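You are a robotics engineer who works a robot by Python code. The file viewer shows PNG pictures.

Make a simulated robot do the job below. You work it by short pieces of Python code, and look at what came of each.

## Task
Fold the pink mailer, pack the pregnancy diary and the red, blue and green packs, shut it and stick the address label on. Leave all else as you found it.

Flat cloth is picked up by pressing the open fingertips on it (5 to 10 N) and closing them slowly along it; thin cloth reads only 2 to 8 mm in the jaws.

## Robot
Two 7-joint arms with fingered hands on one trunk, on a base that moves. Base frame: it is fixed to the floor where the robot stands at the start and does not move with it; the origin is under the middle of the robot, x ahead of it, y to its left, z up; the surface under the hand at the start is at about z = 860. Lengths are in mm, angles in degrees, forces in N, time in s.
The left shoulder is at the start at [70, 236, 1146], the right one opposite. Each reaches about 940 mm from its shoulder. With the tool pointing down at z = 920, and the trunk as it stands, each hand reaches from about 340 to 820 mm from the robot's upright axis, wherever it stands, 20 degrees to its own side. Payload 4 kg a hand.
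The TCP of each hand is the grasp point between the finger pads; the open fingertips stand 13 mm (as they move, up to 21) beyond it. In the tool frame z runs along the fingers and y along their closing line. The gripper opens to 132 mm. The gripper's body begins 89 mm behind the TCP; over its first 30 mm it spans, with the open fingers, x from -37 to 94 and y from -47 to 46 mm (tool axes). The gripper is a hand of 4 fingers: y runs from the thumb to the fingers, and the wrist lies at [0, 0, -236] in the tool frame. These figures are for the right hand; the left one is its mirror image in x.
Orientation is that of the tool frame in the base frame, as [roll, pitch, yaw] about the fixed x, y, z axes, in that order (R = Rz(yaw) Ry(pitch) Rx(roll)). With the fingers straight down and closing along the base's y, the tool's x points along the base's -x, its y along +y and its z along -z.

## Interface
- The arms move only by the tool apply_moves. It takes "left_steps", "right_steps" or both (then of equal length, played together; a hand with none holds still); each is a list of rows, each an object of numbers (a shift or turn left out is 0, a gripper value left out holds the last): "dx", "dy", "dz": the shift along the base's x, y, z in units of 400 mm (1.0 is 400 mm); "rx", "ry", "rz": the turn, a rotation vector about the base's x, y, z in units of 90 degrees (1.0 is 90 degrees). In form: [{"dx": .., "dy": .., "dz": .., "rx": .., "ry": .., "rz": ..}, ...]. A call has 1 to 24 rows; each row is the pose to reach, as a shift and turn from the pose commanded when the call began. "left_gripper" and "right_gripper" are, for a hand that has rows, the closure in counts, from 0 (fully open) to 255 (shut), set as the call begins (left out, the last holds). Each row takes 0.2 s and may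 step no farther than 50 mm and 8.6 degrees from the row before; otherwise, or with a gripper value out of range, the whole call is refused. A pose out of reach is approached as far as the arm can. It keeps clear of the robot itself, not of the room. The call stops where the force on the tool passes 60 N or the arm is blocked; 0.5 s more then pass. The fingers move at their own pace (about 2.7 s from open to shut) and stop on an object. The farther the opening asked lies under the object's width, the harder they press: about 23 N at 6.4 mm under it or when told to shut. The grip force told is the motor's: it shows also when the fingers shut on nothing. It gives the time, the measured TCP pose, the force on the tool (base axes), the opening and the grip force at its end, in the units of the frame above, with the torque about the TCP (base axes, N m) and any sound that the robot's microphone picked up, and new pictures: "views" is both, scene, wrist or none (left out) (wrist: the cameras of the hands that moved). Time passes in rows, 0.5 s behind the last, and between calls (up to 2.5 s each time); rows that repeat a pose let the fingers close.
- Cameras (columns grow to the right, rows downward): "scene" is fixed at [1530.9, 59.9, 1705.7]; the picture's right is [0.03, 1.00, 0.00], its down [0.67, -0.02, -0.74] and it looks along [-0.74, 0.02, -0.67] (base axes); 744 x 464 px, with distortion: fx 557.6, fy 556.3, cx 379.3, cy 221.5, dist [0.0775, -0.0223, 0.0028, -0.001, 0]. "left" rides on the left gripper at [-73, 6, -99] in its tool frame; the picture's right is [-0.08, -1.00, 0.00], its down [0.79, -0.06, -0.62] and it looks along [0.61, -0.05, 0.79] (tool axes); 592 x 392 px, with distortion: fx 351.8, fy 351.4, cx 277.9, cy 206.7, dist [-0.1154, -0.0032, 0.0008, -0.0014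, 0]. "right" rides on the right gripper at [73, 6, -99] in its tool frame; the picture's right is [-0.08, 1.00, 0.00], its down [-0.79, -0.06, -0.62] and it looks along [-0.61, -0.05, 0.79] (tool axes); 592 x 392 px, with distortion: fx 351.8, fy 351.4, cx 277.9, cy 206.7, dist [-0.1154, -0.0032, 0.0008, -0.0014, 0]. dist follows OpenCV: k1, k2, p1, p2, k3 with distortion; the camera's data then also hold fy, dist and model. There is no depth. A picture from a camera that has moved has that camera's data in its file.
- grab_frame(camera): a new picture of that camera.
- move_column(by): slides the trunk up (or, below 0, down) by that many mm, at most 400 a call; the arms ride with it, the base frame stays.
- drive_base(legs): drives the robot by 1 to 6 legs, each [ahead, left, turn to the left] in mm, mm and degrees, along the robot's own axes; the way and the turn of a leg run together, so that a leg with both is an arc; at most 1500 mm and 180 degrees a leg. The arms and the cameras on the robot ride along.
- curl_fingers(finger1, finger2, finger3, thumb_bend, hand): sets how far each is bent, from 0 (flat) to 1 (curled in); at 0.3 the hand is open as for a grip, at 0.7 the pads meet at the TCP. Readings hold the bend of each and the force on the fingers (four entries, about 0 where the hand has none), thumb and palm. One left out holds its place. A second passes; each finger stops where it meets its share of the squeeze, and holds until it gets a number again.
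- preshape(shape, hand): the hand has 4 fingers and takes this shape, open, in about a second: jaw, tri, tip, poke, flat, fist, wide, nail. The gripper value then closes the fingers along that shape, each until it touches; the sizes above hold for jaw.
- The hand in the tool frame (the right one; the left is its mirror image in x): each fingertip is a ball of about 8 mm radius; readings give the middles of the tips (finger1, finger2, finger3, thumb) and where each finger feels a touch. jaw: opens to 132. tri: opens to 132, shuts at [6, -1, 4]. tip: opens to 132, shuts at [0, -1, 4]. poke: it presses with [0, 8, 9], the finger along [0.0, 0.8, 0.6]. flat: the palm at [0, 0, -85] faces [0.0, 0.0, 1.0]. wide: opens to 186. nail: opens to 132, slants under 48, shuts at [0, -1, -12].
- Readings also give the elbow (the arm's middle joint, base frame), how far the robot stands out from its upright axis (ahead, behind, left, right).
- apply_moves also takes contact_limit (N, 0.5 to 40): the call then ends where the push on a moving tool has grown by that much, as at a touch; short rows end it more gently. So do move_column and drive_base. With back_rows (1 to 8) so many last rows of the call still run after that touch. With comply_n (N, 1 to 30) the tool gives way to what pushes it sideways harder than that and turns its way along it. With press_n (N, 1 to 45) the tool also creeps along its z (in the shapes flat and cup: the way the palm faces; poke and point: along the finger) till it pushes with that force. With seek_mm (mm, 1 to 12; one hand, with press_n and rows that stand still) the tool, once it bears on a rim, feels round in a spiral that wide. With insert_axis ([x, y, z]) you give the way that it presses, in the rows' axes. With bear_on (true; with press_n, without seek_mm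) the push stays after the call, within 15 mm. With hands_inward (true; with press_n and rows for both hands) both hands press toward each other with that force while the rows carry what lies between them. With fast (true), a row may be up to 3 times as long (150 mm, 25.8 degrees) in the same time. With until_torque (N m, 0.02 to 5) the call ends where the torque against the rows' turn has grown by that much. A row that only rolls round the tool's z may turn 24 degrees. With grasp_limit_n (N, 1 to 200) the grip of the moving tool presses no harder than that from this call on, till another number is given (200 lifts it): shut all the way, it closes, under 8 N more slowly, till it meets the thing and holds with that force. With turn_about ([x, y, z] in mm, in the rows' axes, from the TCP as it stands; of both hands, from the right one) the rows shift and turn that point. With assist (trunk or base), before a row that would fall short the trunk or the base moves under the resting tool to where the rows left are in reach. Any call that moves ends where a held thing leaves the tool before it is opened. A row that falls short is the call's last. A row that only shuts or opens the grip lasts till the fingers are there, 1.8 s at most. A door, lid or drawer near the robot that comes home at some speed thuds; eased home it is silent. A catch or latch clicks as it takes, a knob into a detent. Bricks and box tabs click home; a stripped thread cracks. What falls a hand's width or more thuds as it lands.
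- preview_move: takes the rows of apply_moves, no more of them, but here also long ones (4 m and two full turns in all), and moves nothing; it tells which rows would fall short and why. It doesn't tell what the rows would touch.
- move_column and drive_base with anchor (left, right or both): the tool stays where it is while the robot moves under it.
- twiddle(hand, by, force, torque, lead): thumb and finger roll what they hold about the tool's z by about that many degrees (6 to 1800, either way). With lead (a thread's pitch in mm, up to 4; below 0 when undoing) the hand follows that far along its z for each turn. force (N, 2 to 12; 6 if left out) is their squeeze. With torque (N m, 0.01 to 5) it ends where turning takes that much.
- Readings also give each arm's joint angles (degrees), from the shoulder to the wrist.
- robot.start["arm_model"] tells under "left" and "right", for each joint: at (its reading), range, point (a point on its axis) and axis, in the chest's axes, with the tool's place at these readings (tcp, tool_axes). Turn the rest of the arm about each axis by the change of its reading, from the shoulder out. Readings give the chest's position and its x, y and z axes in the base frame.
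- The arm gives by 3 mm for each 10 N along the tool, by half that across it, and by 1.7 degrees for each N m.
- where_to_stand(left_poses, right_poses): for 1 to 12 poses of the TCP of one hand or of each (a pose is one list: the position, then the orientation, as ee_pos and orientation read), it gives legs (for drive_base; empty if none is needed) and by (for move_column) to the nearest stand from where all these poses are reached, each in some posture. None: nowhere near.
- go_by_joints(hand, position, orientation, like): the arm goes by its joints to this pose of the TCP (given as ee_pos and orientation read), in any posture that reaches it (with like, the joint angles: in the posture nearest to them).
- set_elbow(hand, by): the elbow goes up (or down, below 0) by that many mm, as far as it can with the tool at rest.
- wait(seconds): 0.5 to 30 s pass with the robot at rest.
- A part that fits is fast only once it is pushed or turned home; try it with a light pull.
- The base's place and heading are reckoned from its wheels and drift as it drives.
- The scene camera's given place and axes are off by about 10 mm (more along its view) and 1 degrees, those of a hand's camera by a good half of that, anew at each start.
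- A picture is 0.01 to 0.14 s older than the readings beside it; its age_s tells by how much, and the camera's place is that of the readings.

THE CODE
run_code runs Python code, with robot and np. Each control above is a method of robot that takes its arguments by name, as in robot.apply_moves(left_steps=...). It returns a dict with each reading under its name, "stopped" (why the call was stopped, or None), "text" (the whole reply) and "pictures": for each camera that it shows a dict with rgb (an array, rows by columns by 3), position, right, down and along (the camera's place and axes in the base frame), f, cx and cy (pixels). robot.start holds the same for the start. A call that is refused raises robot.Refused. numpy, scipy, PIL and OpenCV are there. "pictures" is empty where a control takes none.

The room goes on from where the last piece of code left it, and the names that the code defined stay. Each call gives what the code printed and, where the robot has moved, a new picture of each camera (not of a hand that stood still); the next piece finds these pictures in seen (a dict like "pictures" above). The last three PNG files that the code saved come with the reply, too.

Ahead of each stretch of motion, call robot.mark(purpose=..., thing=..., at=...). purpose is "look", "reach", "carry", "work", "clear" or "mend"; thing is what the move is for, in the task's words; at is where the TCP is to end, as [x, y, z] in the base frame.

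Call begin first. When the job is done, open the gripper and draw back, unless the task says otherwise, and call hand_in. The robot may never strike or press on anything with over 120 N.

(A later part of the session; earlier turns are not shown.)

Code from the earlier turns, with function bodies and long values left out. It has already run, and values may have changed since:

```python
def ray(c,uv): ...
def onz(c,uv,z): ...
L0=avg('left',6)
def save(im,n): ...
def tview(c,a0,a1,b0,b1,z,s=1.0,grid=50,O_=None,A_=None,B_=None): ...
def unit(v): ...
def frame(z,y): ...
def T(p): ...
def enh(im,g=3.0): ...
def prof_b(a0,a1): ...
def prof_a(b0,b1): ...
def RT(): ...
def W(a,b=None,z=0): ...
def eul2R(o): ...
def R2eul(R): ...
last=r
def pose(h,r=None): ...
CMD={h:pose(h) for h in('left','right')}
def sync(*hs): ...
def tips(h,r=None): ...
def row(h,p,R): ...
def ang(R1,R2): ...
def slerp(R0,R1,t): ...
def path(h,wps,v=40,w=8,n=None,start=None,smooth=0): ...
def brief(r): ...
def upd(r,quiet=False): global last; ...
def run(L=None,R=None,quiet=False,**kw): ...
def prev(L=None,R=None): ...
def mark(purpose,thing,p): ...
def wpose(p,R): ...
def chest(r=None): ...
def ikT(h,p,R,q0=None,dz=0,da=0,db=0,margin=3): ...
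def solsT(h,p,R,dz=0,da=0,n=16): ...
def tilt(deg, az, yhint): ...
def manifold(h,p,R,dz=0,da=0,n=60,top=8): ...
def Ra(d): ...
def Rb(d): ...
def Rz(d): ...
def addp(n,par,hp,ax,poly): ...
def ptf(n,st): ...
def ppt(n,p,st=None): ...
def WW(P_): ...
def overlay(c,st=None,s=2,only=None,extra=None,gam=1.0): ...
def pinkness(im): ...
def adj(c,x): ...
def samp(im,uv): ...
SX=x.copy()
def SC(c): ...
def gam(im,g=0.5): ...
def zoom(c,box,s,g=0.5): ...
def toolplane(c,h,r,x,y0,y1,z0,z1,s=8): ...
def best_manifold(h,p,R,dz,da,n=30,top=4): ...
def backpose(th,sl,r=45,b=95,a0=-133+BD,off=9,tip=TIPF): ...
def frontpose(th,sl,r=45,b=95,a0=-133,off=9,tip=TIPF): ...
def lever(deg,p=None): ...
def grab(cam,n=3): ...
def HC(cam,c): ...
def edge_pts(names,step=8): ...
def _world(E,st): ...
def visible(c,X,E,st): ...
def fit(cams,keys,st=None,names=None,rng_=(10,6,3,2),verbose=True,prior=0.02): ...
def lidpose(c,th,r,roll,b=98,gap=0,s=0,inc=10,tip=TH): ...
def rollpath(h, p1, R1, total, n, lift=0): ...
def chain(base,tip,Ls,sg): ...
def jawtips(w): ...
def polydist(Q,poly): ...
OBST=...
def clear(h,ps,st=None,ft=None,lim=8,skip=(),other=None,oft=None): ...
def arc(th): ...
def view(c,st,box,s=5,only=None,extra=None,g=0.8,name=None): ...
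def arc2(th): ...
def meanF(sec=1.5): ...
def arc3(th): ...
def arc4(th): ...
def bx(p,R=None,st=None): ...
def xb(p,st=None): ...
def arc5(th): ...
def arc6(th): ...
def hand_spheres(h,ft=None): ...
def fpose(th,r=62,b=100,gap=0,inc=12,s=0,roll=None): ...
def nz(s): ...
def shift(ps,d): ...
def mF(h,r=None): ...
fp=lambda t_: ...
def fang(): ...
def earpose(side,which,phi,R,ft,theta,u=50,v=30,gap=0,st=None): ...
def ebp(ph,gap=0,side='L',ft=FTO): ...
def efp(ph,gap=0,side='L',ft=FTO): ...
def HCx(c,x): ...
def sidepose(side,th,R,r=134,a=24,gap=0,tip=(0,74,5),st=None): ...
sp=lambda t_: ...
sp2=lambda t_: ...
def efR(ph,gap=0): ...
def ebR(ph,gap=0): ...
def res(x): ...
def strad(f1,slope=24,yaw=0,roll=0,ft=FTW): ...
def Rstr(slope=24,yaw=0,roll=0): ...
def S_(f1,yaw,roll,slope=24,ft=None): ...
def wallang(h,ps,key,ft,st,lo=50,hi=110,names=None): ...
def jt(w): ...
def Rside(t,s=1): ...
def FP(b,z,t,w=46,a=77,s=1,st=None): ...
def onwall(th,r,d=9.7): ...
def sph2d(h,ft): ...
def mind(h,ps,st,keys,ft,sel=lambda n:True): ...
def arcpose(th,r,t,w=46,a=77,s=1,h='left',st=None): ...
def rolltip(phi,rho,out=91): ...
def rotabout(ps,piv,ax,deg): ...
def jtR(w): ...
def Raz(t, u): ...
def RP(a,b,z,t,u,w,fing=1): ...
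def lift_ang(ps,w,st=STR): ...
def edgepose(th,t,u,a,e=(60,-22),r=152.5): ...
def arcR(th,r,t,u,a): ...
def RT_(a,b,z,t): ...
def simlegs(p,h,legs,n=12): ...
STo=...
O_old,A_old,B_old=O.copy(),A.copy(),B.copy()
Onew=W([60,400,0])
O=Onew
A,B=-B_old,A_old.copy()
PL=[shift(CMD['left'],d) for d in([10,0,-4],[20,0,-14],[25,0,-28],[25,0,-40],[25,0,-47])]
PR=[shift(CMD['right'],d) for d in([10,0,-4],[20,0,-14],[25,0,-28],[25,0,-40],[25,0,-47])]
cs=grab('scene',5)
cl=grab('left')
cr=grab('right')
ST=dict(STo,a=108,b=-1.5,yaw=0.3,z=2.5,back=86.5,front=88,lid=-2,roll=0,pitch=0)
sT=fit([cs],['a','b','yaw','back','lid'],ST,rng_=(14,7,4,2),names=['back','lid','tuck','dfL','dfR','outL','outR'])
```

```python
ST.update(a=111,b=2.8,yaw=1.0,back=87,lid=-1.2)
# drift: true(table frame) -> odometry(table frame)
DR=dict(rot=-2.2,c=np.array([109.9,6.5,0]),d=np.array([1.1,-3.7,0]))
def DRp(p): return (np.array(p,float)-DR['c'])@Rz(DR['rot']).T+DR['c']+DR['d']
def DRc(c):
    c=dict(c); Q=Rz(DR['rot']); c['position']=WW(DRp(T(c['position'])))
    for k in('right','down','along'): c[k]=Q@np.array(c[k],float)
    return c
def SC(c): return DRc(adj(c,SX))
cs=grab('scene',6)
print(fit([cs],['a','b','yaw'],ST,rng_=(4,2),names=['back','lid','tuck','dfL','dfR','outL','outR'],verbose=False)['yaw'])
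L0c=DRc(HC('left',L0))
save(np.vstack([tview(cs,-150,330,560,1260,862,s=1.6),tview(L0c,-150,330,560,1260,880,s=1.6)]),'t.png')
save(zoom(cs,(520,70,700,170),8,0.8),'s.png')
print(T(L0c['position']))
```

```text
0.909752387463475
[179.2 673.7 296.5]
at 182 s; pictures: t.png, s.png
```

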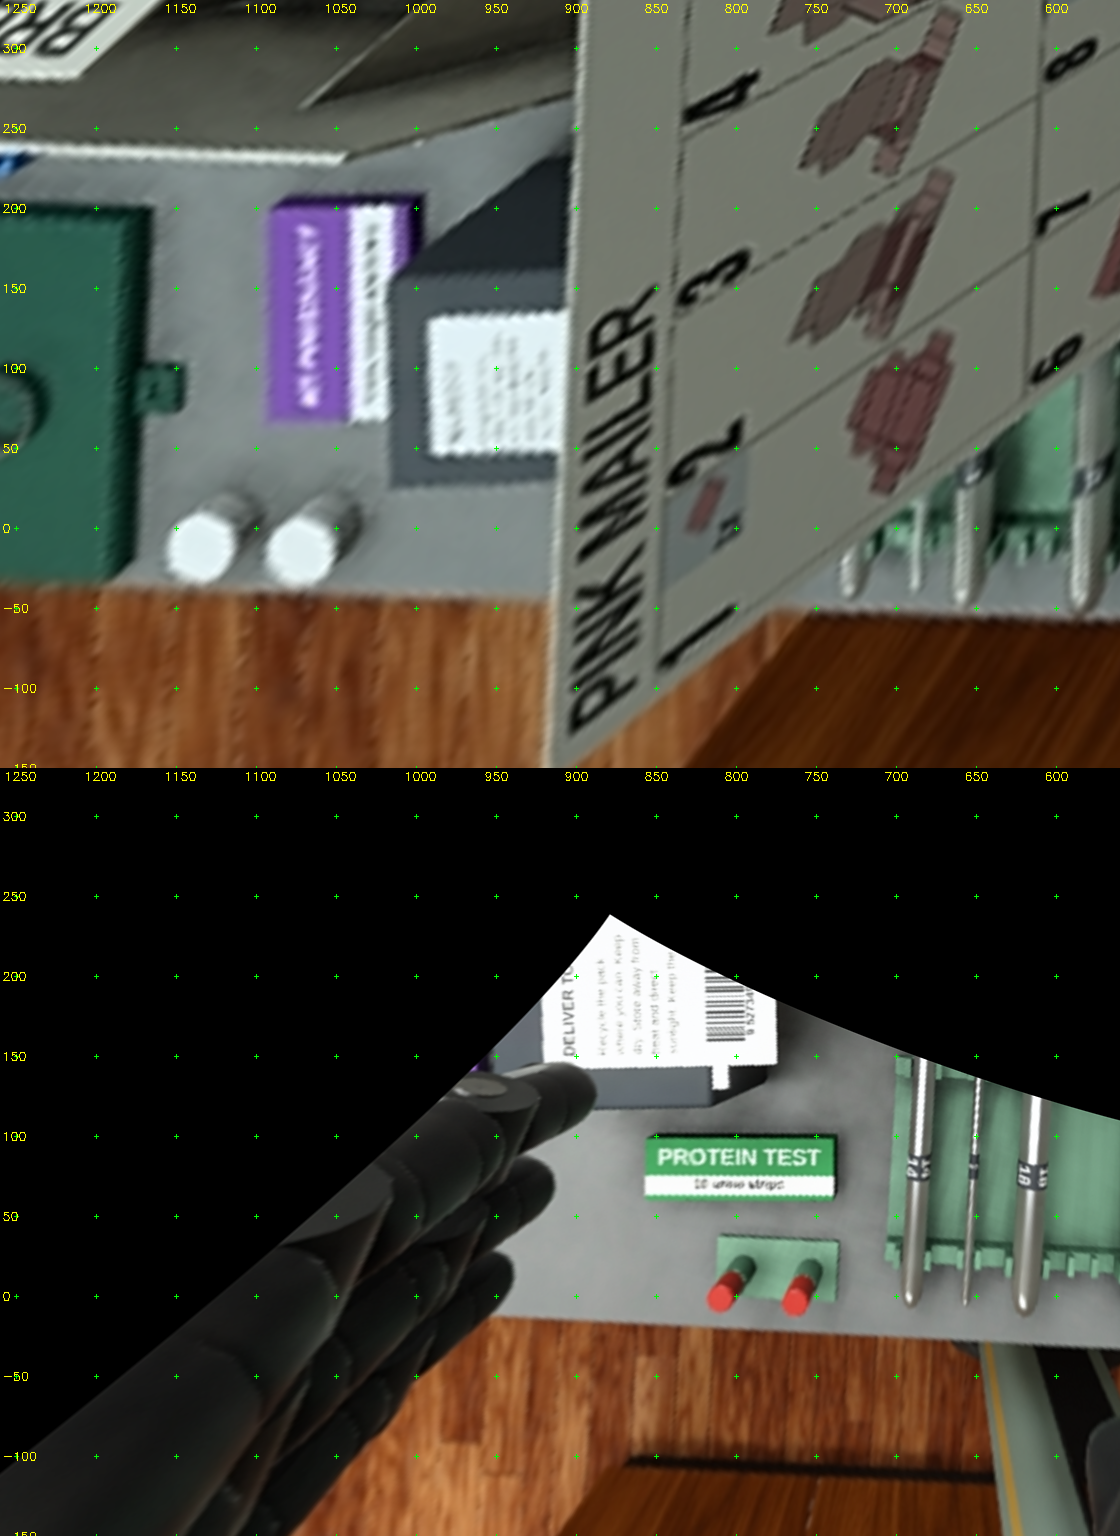

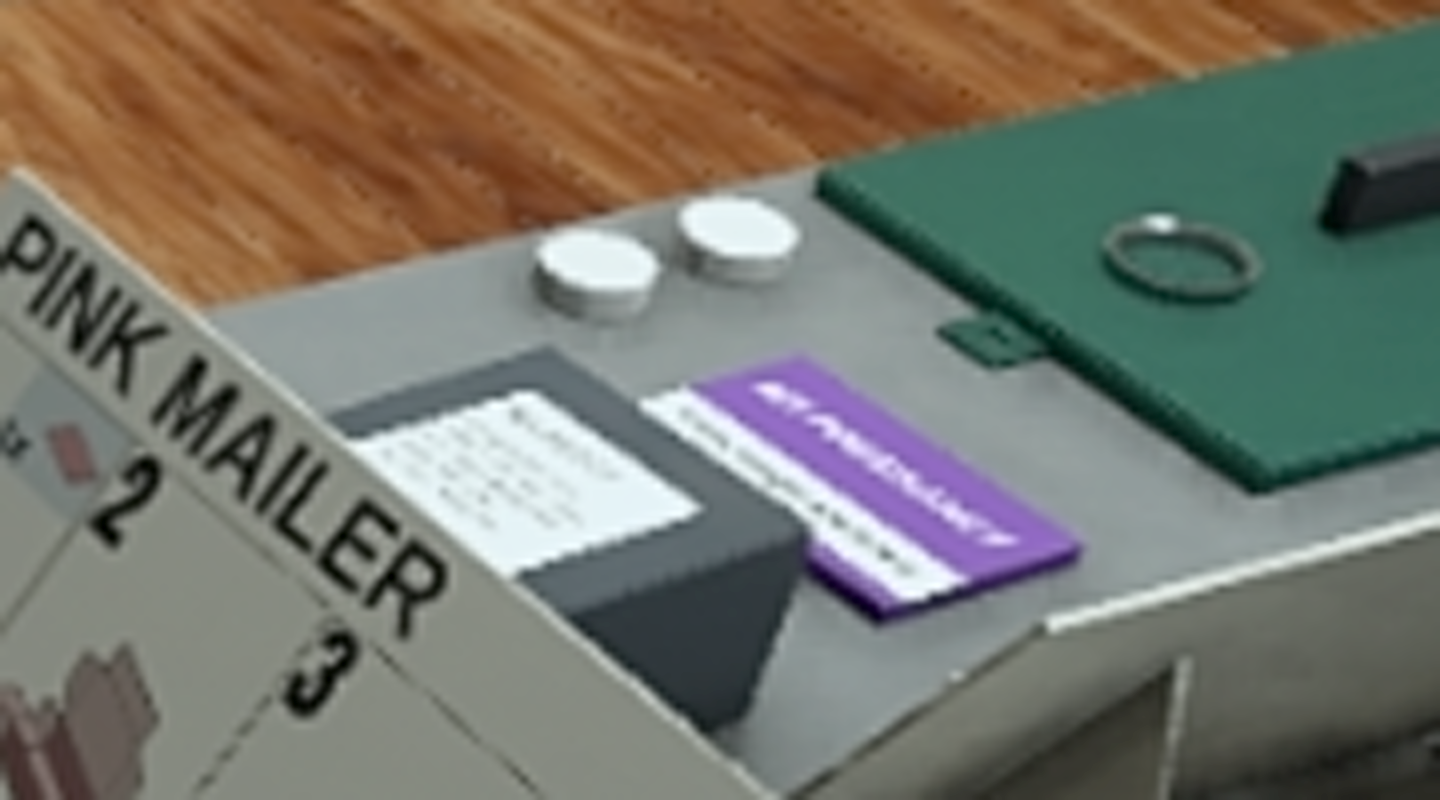

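```python
def setobst():
    global OBST
    OBST={'table':([-80,-145,-40],[900,1600,1.5]),'blue':([-35,65,0],[92,152,22]),'tape':([120,182,0],[184,245,25]),'red':([75,275,0],[185,395,20]),'bottle':([0,305,0],[68,372,107]),'board':([195,420,0],[640,640,265])}
setobst()
RLv=frame([0,0,-1],[0,-1,0]); RRv=frame([0,0,-1],[0,1,0])
pL,RL_=CMD['left']; pR,RR_=CMD['right']
PL=[(pL+[0,0,1],RL_),(pL+[0,1,5],RL_)]; PR=[(pR+[0,0,1],RR_),(pR+[0,-1,5],RR_)]
PL+=path('left',[(pL+[-6,4,70],slerp(RL_,RLv,0.7)),([120,160,160],RLv),([0,250,200],RLv)],n=9,start=PL[-1],smooth=1)
PR+=path('right',[(pR+[-6,-4,70],slerp(RR_,RRv,0.7)),([120,-110,160],RRv),([-10,-20,200],RRv)],n=9,start=PR[-1],smooth=1)
for i,(a_,b_) in enumerate(zip(PL,PR)):
    wl=min(116,10+9.8*(i+1)); wr=min(150,10+13.8*(i+1))
    print(a_[0].round(),b_[0].round(),clear('left',a_,ST,jt(wl),lim=6,other=b_,oft=jtR(wr)),'|',clear('right',b_,ST,jtR(wr),lim=6))
prev(L=PL,R=PR)
```

```text
[185. 119.  38.] [ 186. -121.   37.] outL/thumb.tip:3.0 inL/f1.tip:5.3 | inR/f3.tip:-2.4 inR/f2.tip:-1.9 inR/f1.tip:-1.3 ebR/f3.tip:0.4 efR/f2.tip:1.0 efR/f1.tip:1.5 ebR/f2.tip:3.6 outR/f3.tip:3.9 outR/f2.tip:4.4 outR/f1.tip:5.0 inR/f3:5.6
[185. 120.  42.] [ 186. -122.   41.]  | inR/f3.tip:3.3 inR/f2.tip:3.9 inR/f1.tip:4.4
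[182. 122.  76.] [ 183. -123.   75.]  | 
[173. 127. 106.] [ 173. -122.  106.]  | 
[154. 139. 130.] [ 152. -118.  131.]  | 
[130. 154. 149.] [ 127. -109.  151.]  | 
[106. 171. 163.] [100. -95. 165.]  | 
[ 79. 190. 174.] [ 73. -77. 175.]  | 
[ 53. 210. 182.] [ 45. -58. 183.]  | 
[ 26. 230. 191.] [ 18. -39. 192.]  | 
[ -0. 250. 200.] [-10. -20. 200.]  | 
every row is in reach
left fingertips at the last pose, as now bent (base frame): [[399.0, -19.0, 1056.0], [420.0, -10.0, 1056.0], [441.0, 0.0, 1055.0], [412.0, 12.0, 1056.0]]
right fingertips at the last pose, as now bent (base frame): [[480.0, -250.0, 1057.0], [501.0, -241.0, 1057.0], [522.0, -232.0, 1058.0], [509.0, -262.0, 1058.0]]
at 182 s; pictures: scene
```

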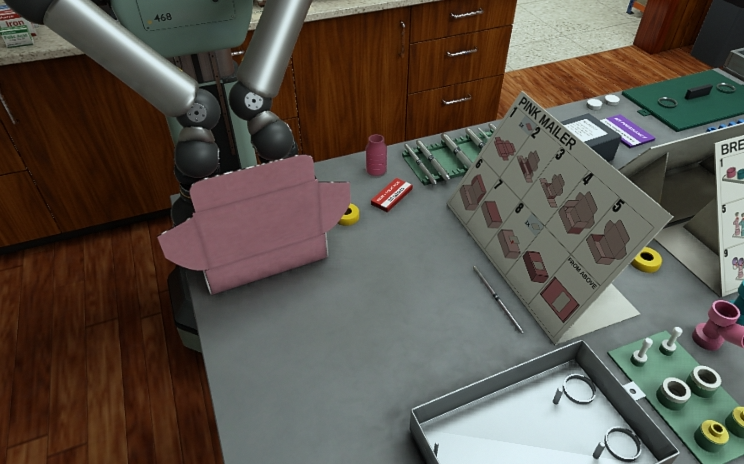

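```python
mark('clear','pink mailer',PL[-1][0])
run(L=PL,R=PR,left_gripper=int(255*(1-118/132)),right_gripper=int(255*(1-150/186)))
cs=grab('scene',4);cl=grab('left',4);cr=grab('right',4)
s1=fit([cs,cr,cl],['a','b','yaw','front','back','lid'],ST,rng_=(10,6,3,2))
save(overlay(cr,s1,gam=0.7),'r.png');save(overlay(cl,s1,gam=0.7),'l.png')
```

```text
t=185.3 stopped: None {"left joints allow a turn about the tool's z of": [250.0, -90.0], "right joints allow a turn about the tool's z of": [60.0, -290.0]}
  L p [ -1.3 253.9 198.8] z [0.0, 0.0, -1.0] y [-0.0, -1.0, -0.0] F [-0.2 -0.3 -0.1] w 119.0 g 0.1 ff [0.1, 0.0, 0.1, 0.0, 0.1, 0.1] q [137, 53, -127, 136, -73, 21, 77]
  R p [ -9.8 -21.8 203.7] z [-0.0, 0.0, -1.0] y [0.0, 1.0, -0.0] F [ 0.1 -0.4 -0.5] w 149.6 g 0.1 ff [0.0, 0.0, 0.1, 0.1, 0.1, 0.0] q [124, 15, -106, 124, -66, 24, 110]
{'a': 114.4, 'b': 11.1, 'yaw': -2.4, 'front': 60.9, 'back': 79.4, 'lid': 21.5} n 525 med 0.47
at 185 s; pictures: scene, right, left, r.png, l.png
```

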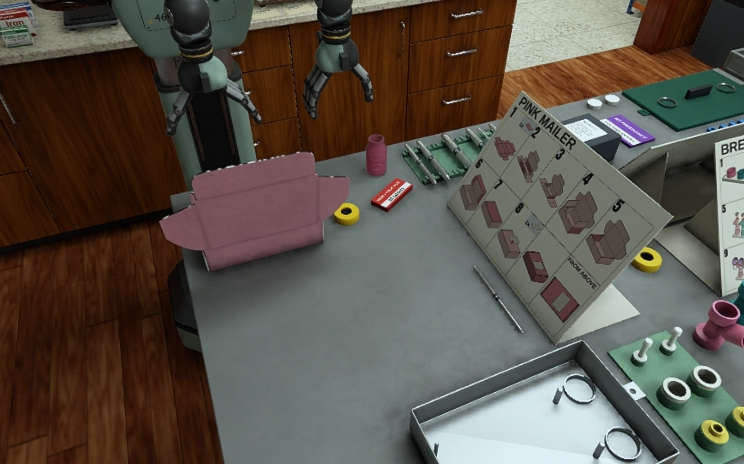

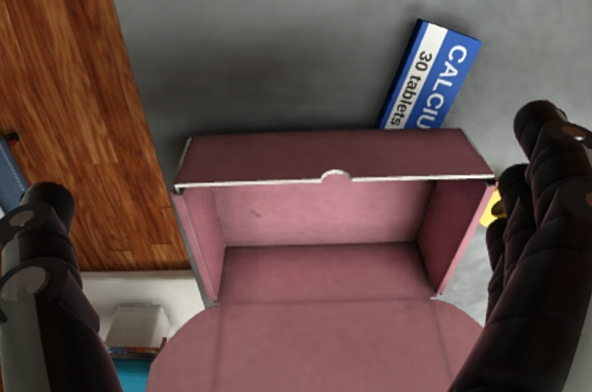

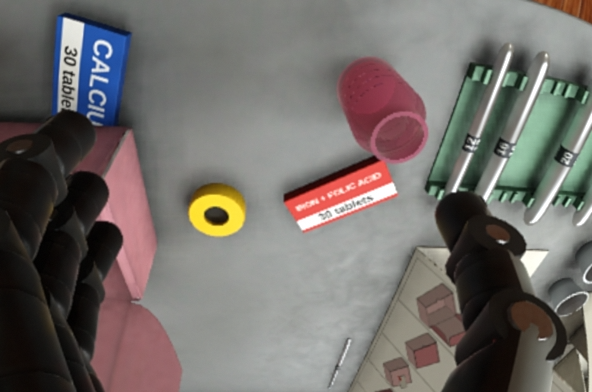

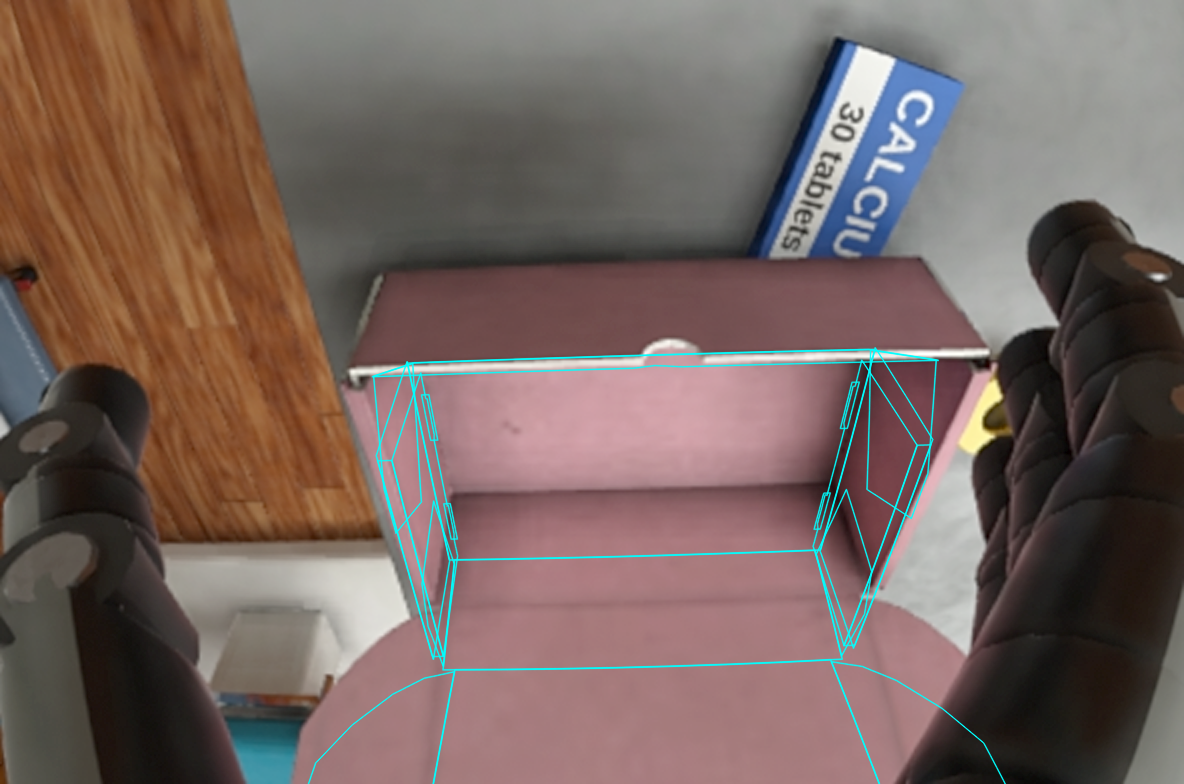

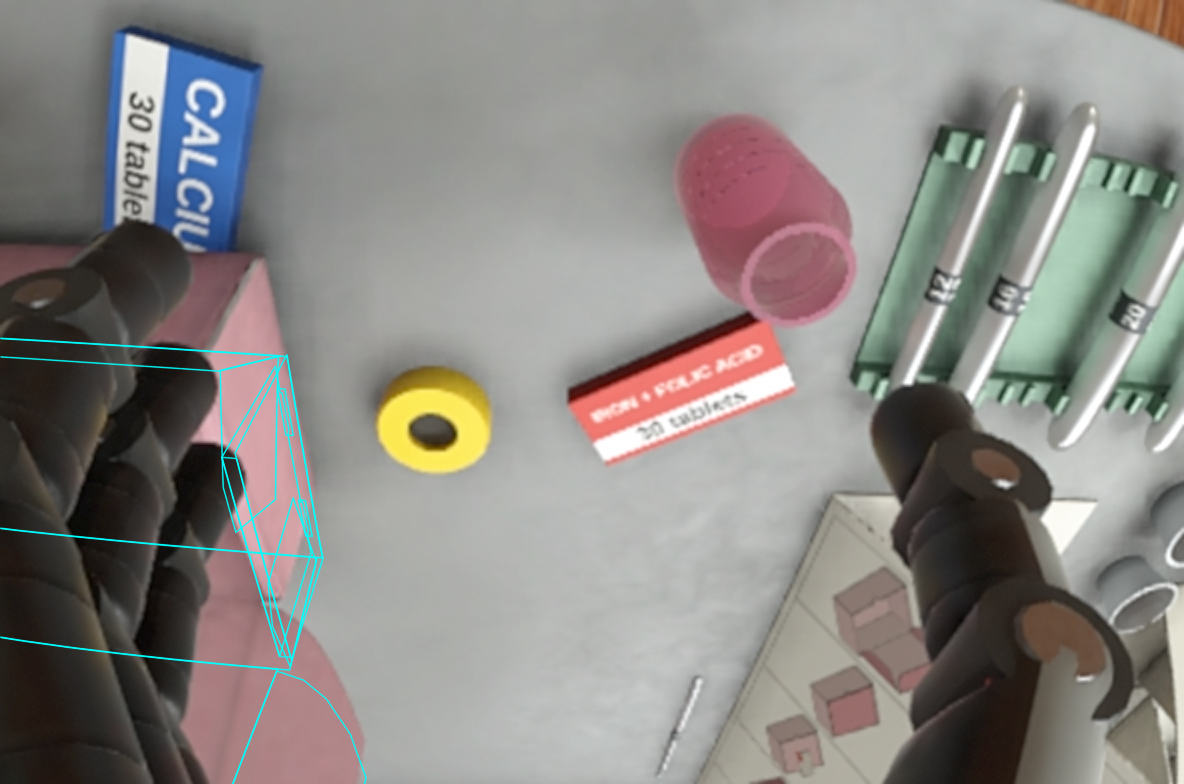

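```python
print(last['text'][:300])
best=[]
for a0 in (50,62,74):
  for pit in (-7,7):
    s0=dict(ST,a=a0,b=5,yaw=-1.5,z=22,pitch=pit)
    s=fit([cs,cr,cl],['a','b','yaw','z','pitch','roll'],s0,rng_=(16,10,6,3,2)); best.append(s)
s1=best[3]
s1=fit([cs,cr,cl],['a','b','yaw','z','pitch','roll','front','back','lid'],s1,rng_=(6,3,2))
save(overlay(cr,s1,gam=0.7),'r.png');save(overlay(cl,s1,gam=0.7),'l.png'); view(cs,s1,(140,130,380,300),s=3,name='s.png');
```

```text
t: 185.3
left_ee_pos: [414.8, 3.2, 1058.8]
left_orientation: [-179.8, -0.1, 20.9]
left_ft_force: [-0.1, -0.4, -0.1]
left_moment: [0.01, 0.0, 0.01]
left_grip_width: 119.0
left_grip_force: 0.1
left_shape: jaw
left_bend: [0.34, 0.34, 0.34, 0.34]
left_finger forces: [0.1, 0.0, 0.1, 0.0, 0.1, 0.1]
left_f
{'a': 56.4, 'b': 16.4, 'yaw': -2.0, 'z': 18.2, 'pitch': 5.9, 'roll': 0.1} n 915 med 0.56
{'a': 56.2, 'b': 16.6, 'yaw': -2.3, 'z': 19.8, 'pitch': 6.9, 'roll': -0.5} n 957 med 0.53
{'a': 56.4, 'b': 16.6, 'yaw': -2.2, 'z': 18.1, 'pitch': 5.9, 'roll': -0.0} n 910 med 0.51
{'a': 56.2, 'b': 16.6, 'yaw': -2.3, 'z': 19.8, 'pitch': 6.8, 'roll': -0.5} n 959 med 0.53
{'a': 62.1, 'b': 13.2, 'yaw': -1.2, 'z': 9.8, 'pitch': 0.1, 'roll': -1.3} n 665 med 0.72
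{'a': 56.2, 'b': 16.6, 'yaw': -2.3, 'z': 19.8, 'pitch': 6.9, 'roll': -0.5} n 957 med 0.53
{'a': 56.1, 'b': 16.8, 'yaw': -2.3, 'z': 19.2, 'pitch': 6.3, 'roll': -0.4, 'front': 86.9, 'back': 86.3, 'lid': -2.1} n 986 med 0.51
at 185 s; pictures: r.png, l.png, s.png
```

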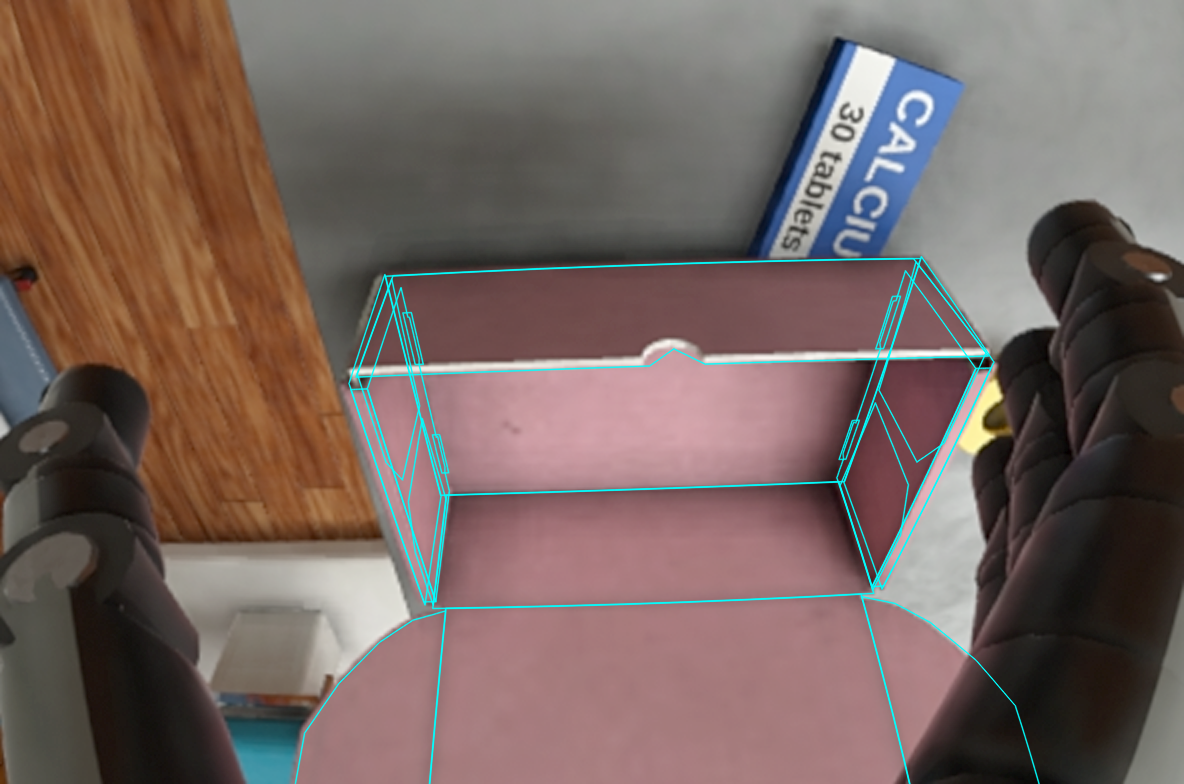

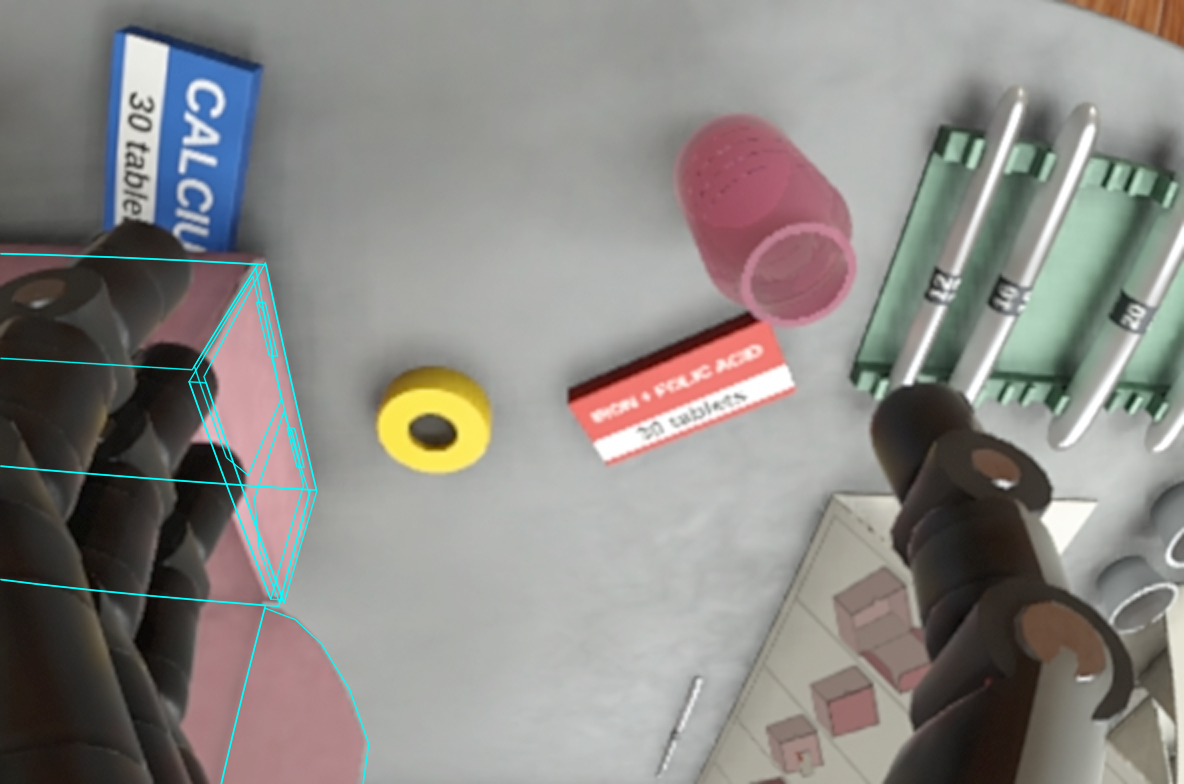

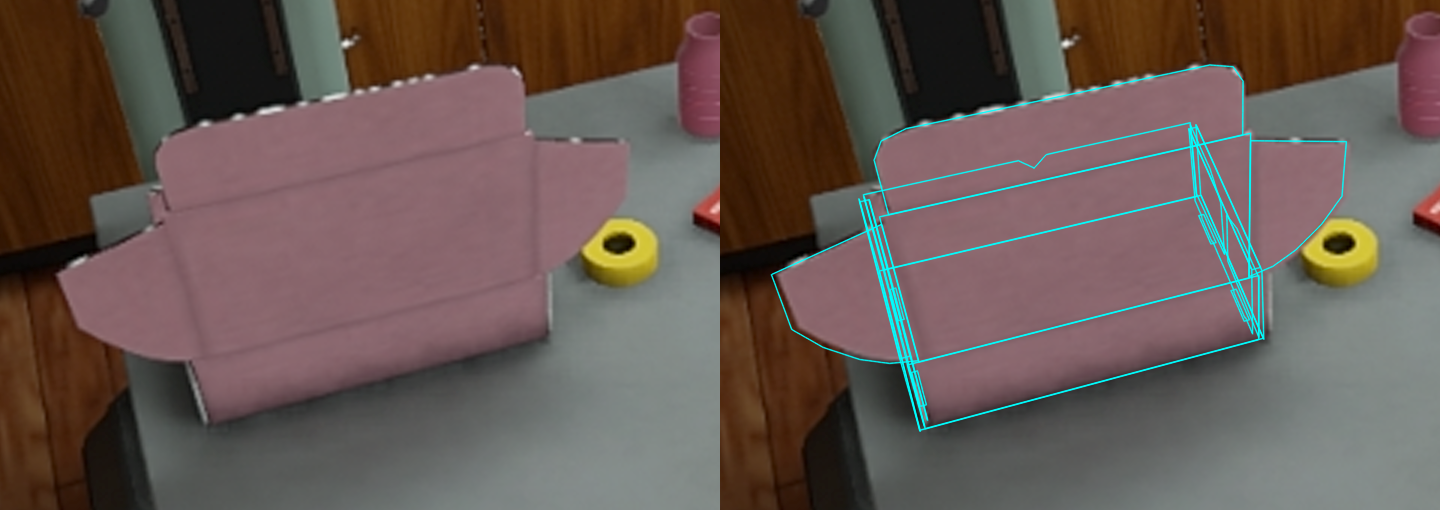

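```python
def tri(cams,uvs):
    A_=np.zeros((3,3)); b_=np.zeros(3)
    for c,u in zip(cams,uvs):
        d=ray(c,u)[0]; M=np.eye(3)-np.outer(d,d); A_+=M; b_+=M@c['position']
    return T(np.linalg.solve(A_,b_))
h2=lambda x,y:((x-0.5)/2,(y-0.5)/2)
print('blue near corners',tri([cr,cl],[h2(853,42),h2(122,36)]).round(1),tri([cr,cl],[h2(963,83),h2(258,71)]).round(1))
for z in(17,20): print(z,'red',[T(onz(cl,h2(*u),860+z)[0]).round(1).tolist() for u in[(568,404),(607,466),(795,384)]])
print('blue edge',[T(onz(cr,h2(*u),880)[0]).round(1).tolist() for u in[(853,42),(768,256),(963,83),(882,256)]])
STb=dict(s1)
Rp=tilt(15,0,[0,1,0]); f3=np.array([-23,83,2.])
def PZ(a,b,z): return (np.array([a,b,z])-Rp@f3,Rp)
wps=[PZ(22,22,90),PZ(38,21,36),PZ(48,21,33)]
P1=path('right',wps,v=36,w=8,smooth=1)+path('right',[PZ(92,20,31)],n=5,start=wps[-1])
for ps in P1: print(ps[0].round(),clear('right',ps,STb,last['right_fingertips'],lim=8))
prev(R=P1)
```

```text
blue near corners [-32.3  95.   15. ] [-16.  145.1  10.9]
17 red [[131.8, 272.1, 17.0], [172.0, 295.2, 17.0], [114.0, 382.1, 17.0]]
20 red [[129.5, 271.9, 20.0], [169.3, 294.8, 20.0], [111.9, 380.7, 20.0]]
blue edge [[-32.4, 93.2, 20.0], [55.3, 66.4, 20.0], [-16.3, 140.4, 20.0], [58.3, 118.1, 20.0]]
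[ -8. -31. 171.] 
[ -5. -41. 141.] 
[ -3. -51. 112.] 
[  2. -59.  82.] 
[ 11. -62.  54.] 
[ 25. -62.  29.] front/f3.tip:0.5 front/f3:2.8
[ 34. -62.  29.] front/f3.tip:-8.3 front/f3:-6.0
[ 43. -62.  28.] front/f3:-9.9 front/f3.tip:-2.0 front/f2.tip:4.6 front/f2:6.9 base/f2.tip:7.3
[ 52. -63.  28.] front/f3:-11.6 front/f2.tip:-4.3 front/f2:-1.9 base/f2.tip:1.1 front/f3.tip:6.8
[ 60. -63.  27.] front/f2:-9.3 front/f2.tip:-6.1 front/f3:-3.1 base/f2.tip:-0.1 front/thumb:3.3 efR/thumb:3.9 outR/thumb:4.5 topR/thumb:7.4 base/f2:8.0
[ 69. -63.  27.] front/f2:-10.2 outR/thumb:-3.0 front/thumb:-2.5 efR/thumb:-1.5 topR/thumb:-0.6 front/f1.tip:0.1 base/f1.tip:0.5 base/f2.tip:0.5 front/f1:2.5 front/f2.tip:2.7 inR/thumb:3.1 front/f3:4.7 base/f1:7.1
every row is in reach
right fingertips at the last pose, as now bent (base frame): [[545.0, -197.0, 883.0], [565.0, -188.0, 890.0], [585.0, -180.0, 897.0], [627.0, -348.0, 889.0]]
at 185 s; pictures: scene
```

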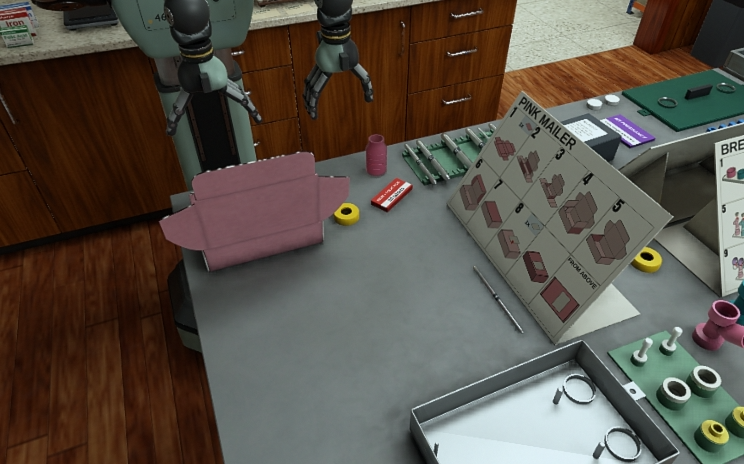

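```python
P1=path('right',wps,v=36,w=8,smooth=1)+path('right',[PZ(89,20,31)],n=5,start=wps[-1])
mark('mend','pink mailer',P1[-1][0])
run(R=P1)
cs=grab('scene',4);cl=grab('left',4);cr=grab('right',4)
s1=fit([cs,cl],['a','b','yaw'],dict(STb,a=99,z=2.5,pitch=0,roll=0),rng_=(16,10,6,3,2))
save(overlay(cr,s1,gam=0.7),'r.png');save(overlay(cl,s1,gam=0.7),'l.png'); view(cs,s1,(140,130,380,300),s=3,name='s.png');
```

```text
t=188.5 stopped: None {"right joints allow a turn about the tool's z of": [70.0, -280.0]}
  L p [ -1.9 253.7 199.1] z [0.0, 0.0, -1.0] y [-0.0, -1.0, -0.0] F [ 0.2 -0.3 -1. ] w 119.0 g 0.0 ff [0.1, 0.0, 0.0, 0.1, 0.0, 0.1] q [138, 53, -126, 136, -73, 21, 77]
  R p [ 66.7 -64.7  28.6] z [0.25, 0.0, -0.97] y [-0.0, 1.0, -0.0] F [-0.1  0.3  0.5] w 147.6 g 0.1 ff [0.1, 0.0, 0.3, 0.1, 0.1, 0.1] q [106, 13, -126, 120, -58, -15, 101]
{'a': 98.7, 'b': 17.5, 'yaw': -2.6} n 571 med 0.52
at 189 s; pictures: scene, right, r.png, l.png, s.png
```

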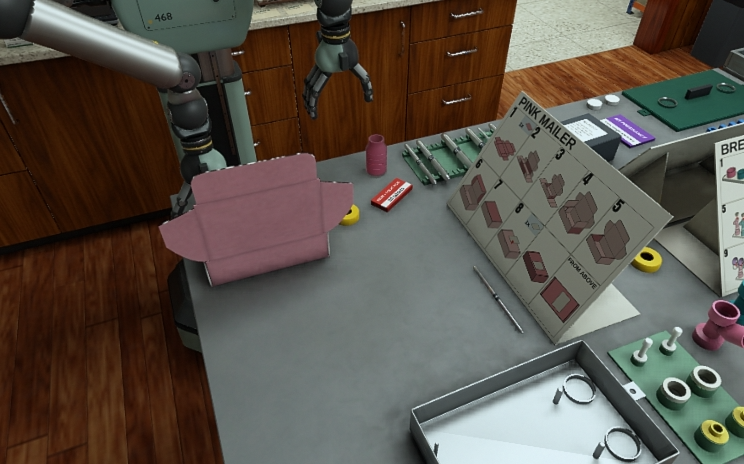

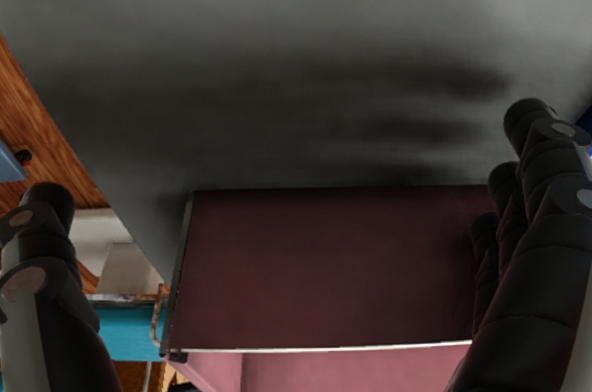

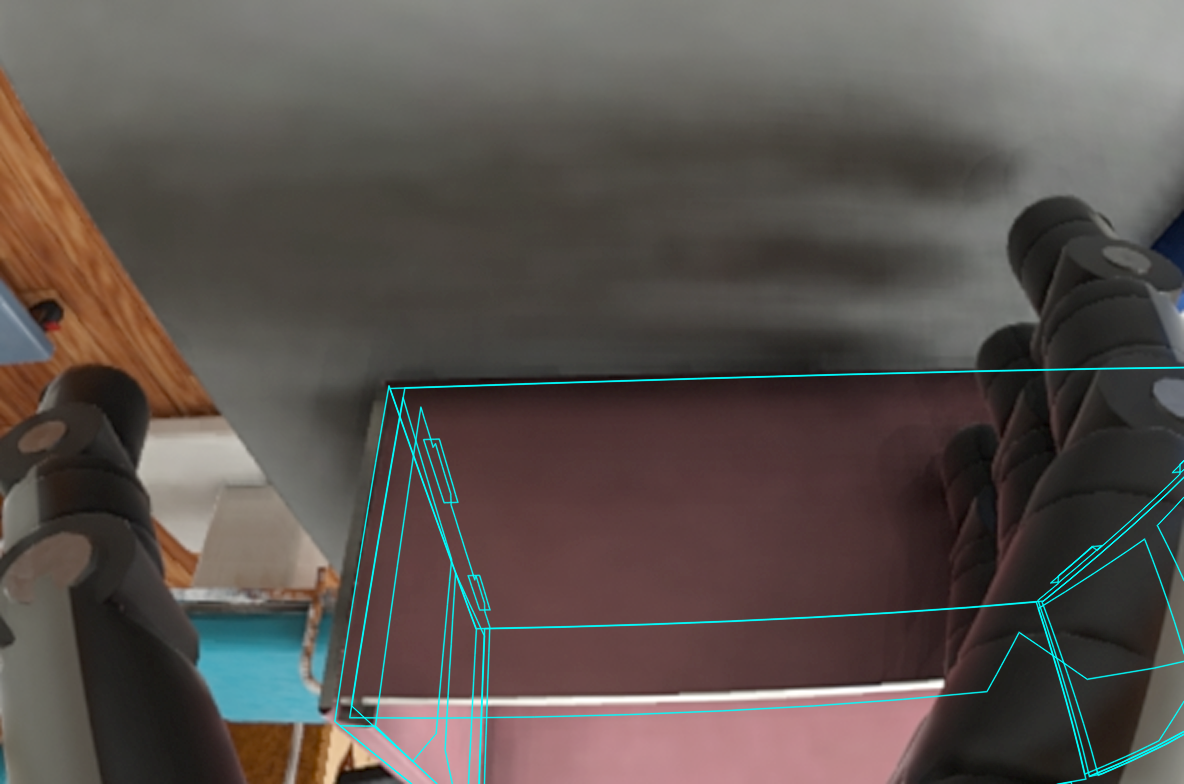

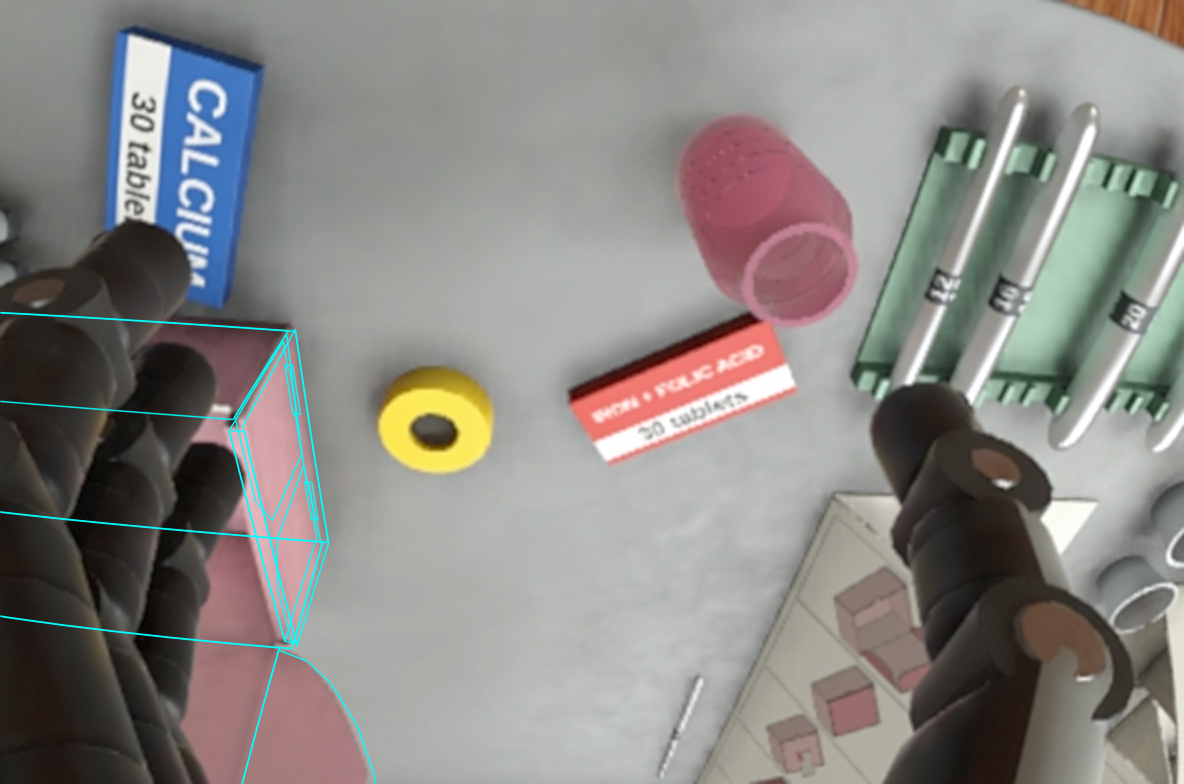

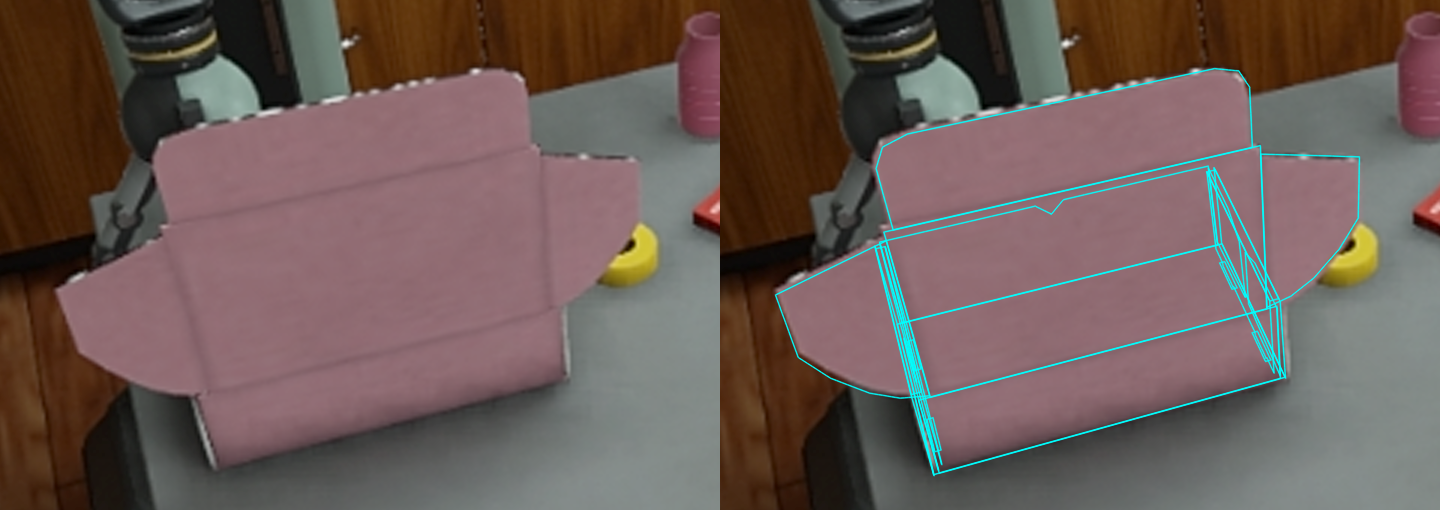

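```python
ST=dict(s1); PIC_HOME=dict(l=cl,r=cr,s=cs,ST=dict(ST),DR=dict(DR))
P1=path('right',[(CMD['right'][0]+[-30,2,25],Rp),([5,-35,130],slerp(Rp,RRv,0.7)),([-5,-20,200],RRv)],v=40,smooth=1)
mark('clear','pink mailer',P1[-1][0])
run(R=P1)
cr=grab('right',4); PIC_HOME['r2']=cr
s2=fit([cr],['a','b','yaw','front','back'],ST)
save(zoom(cr,(150,130,520,330),3,0.6),'r0.png')
mark('reach','pregnancy diary and green pack',[0,1044,200])
r=upd(robot.drive_base(legs=[[5,790,0]])); sync(); print(T([*r['robot x, y, heading'][:2],860]),r['robot x, y, heading'])
cs=grab('scene',5);cl=grab('left',5);cr=grab('right',5)
save(zoom(cl,(0,0,592,392),2,0.8),'l.png');save(zoom(cr,(0,0,592,392),2,0.8),'r.png')
```

```text
t=190.1 stopped: None {"right joints allow a turn about the tool's z of": [60.0, -290.0]}
  L p [ -1.4 253.5 199. ] z [0.0, 0.0, -1.0] y [-0.0, -1.0, -0.0] F [ 0.6  0.3 -0.1] w 119.0 g 0.0 ff [0.0, 0.1, 0.0, 0.0, 0.0, 0.1] q [137, 53, -127, 136, -73, 20, 77]
  R p [ -1.9 -21.7 200.1] z [0.0, 0.0, -1.0] y [0.0, 1.0, 0.0] F [-0.5 -0.4  0.2] w 147.6 g 0.0 ff [0.0, 0.1, 0.1, 0.0, 0.1, 0.1] q [123, 16, -106, 123, -67, 23, 108]
{'a': 100.7, 'b': 16.5, 'yaw': -3.3, 'front': 82.3, 'back': 87.8} n 417 med 0.42
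t=194.7 stopped: None {}
  L p [   9.7 1030.8  198.8] z [-0.0, 0.0, -1.0] y [-0.02, -1.0, -0.0] F [-0.1  0.7  0.7] w 119.0 g 0.2 ff [0.1, 0.1, 0.0, 0.0, 0.0, 0.1] q [137, 53, -127, 136, -73, 20, 77]
  R p [  3.7 754.7 199.7] z [0.0, 0.0, -1.0] y [0.02, 1.0, 0.0] F [ 0.2 -0.2  0.5] w 147.6 g 0.0 ff [0.0, 0.0, 0.0, 0.0, 0.0, 0.0] q [123, 16, -106, 123, -67, 22, 108]
[-378.9  782.     0. ] [-127.5, 360.2, 20.1]
at 195 s; pictures: scene, right, left, r0.png, l.png, r.png
```

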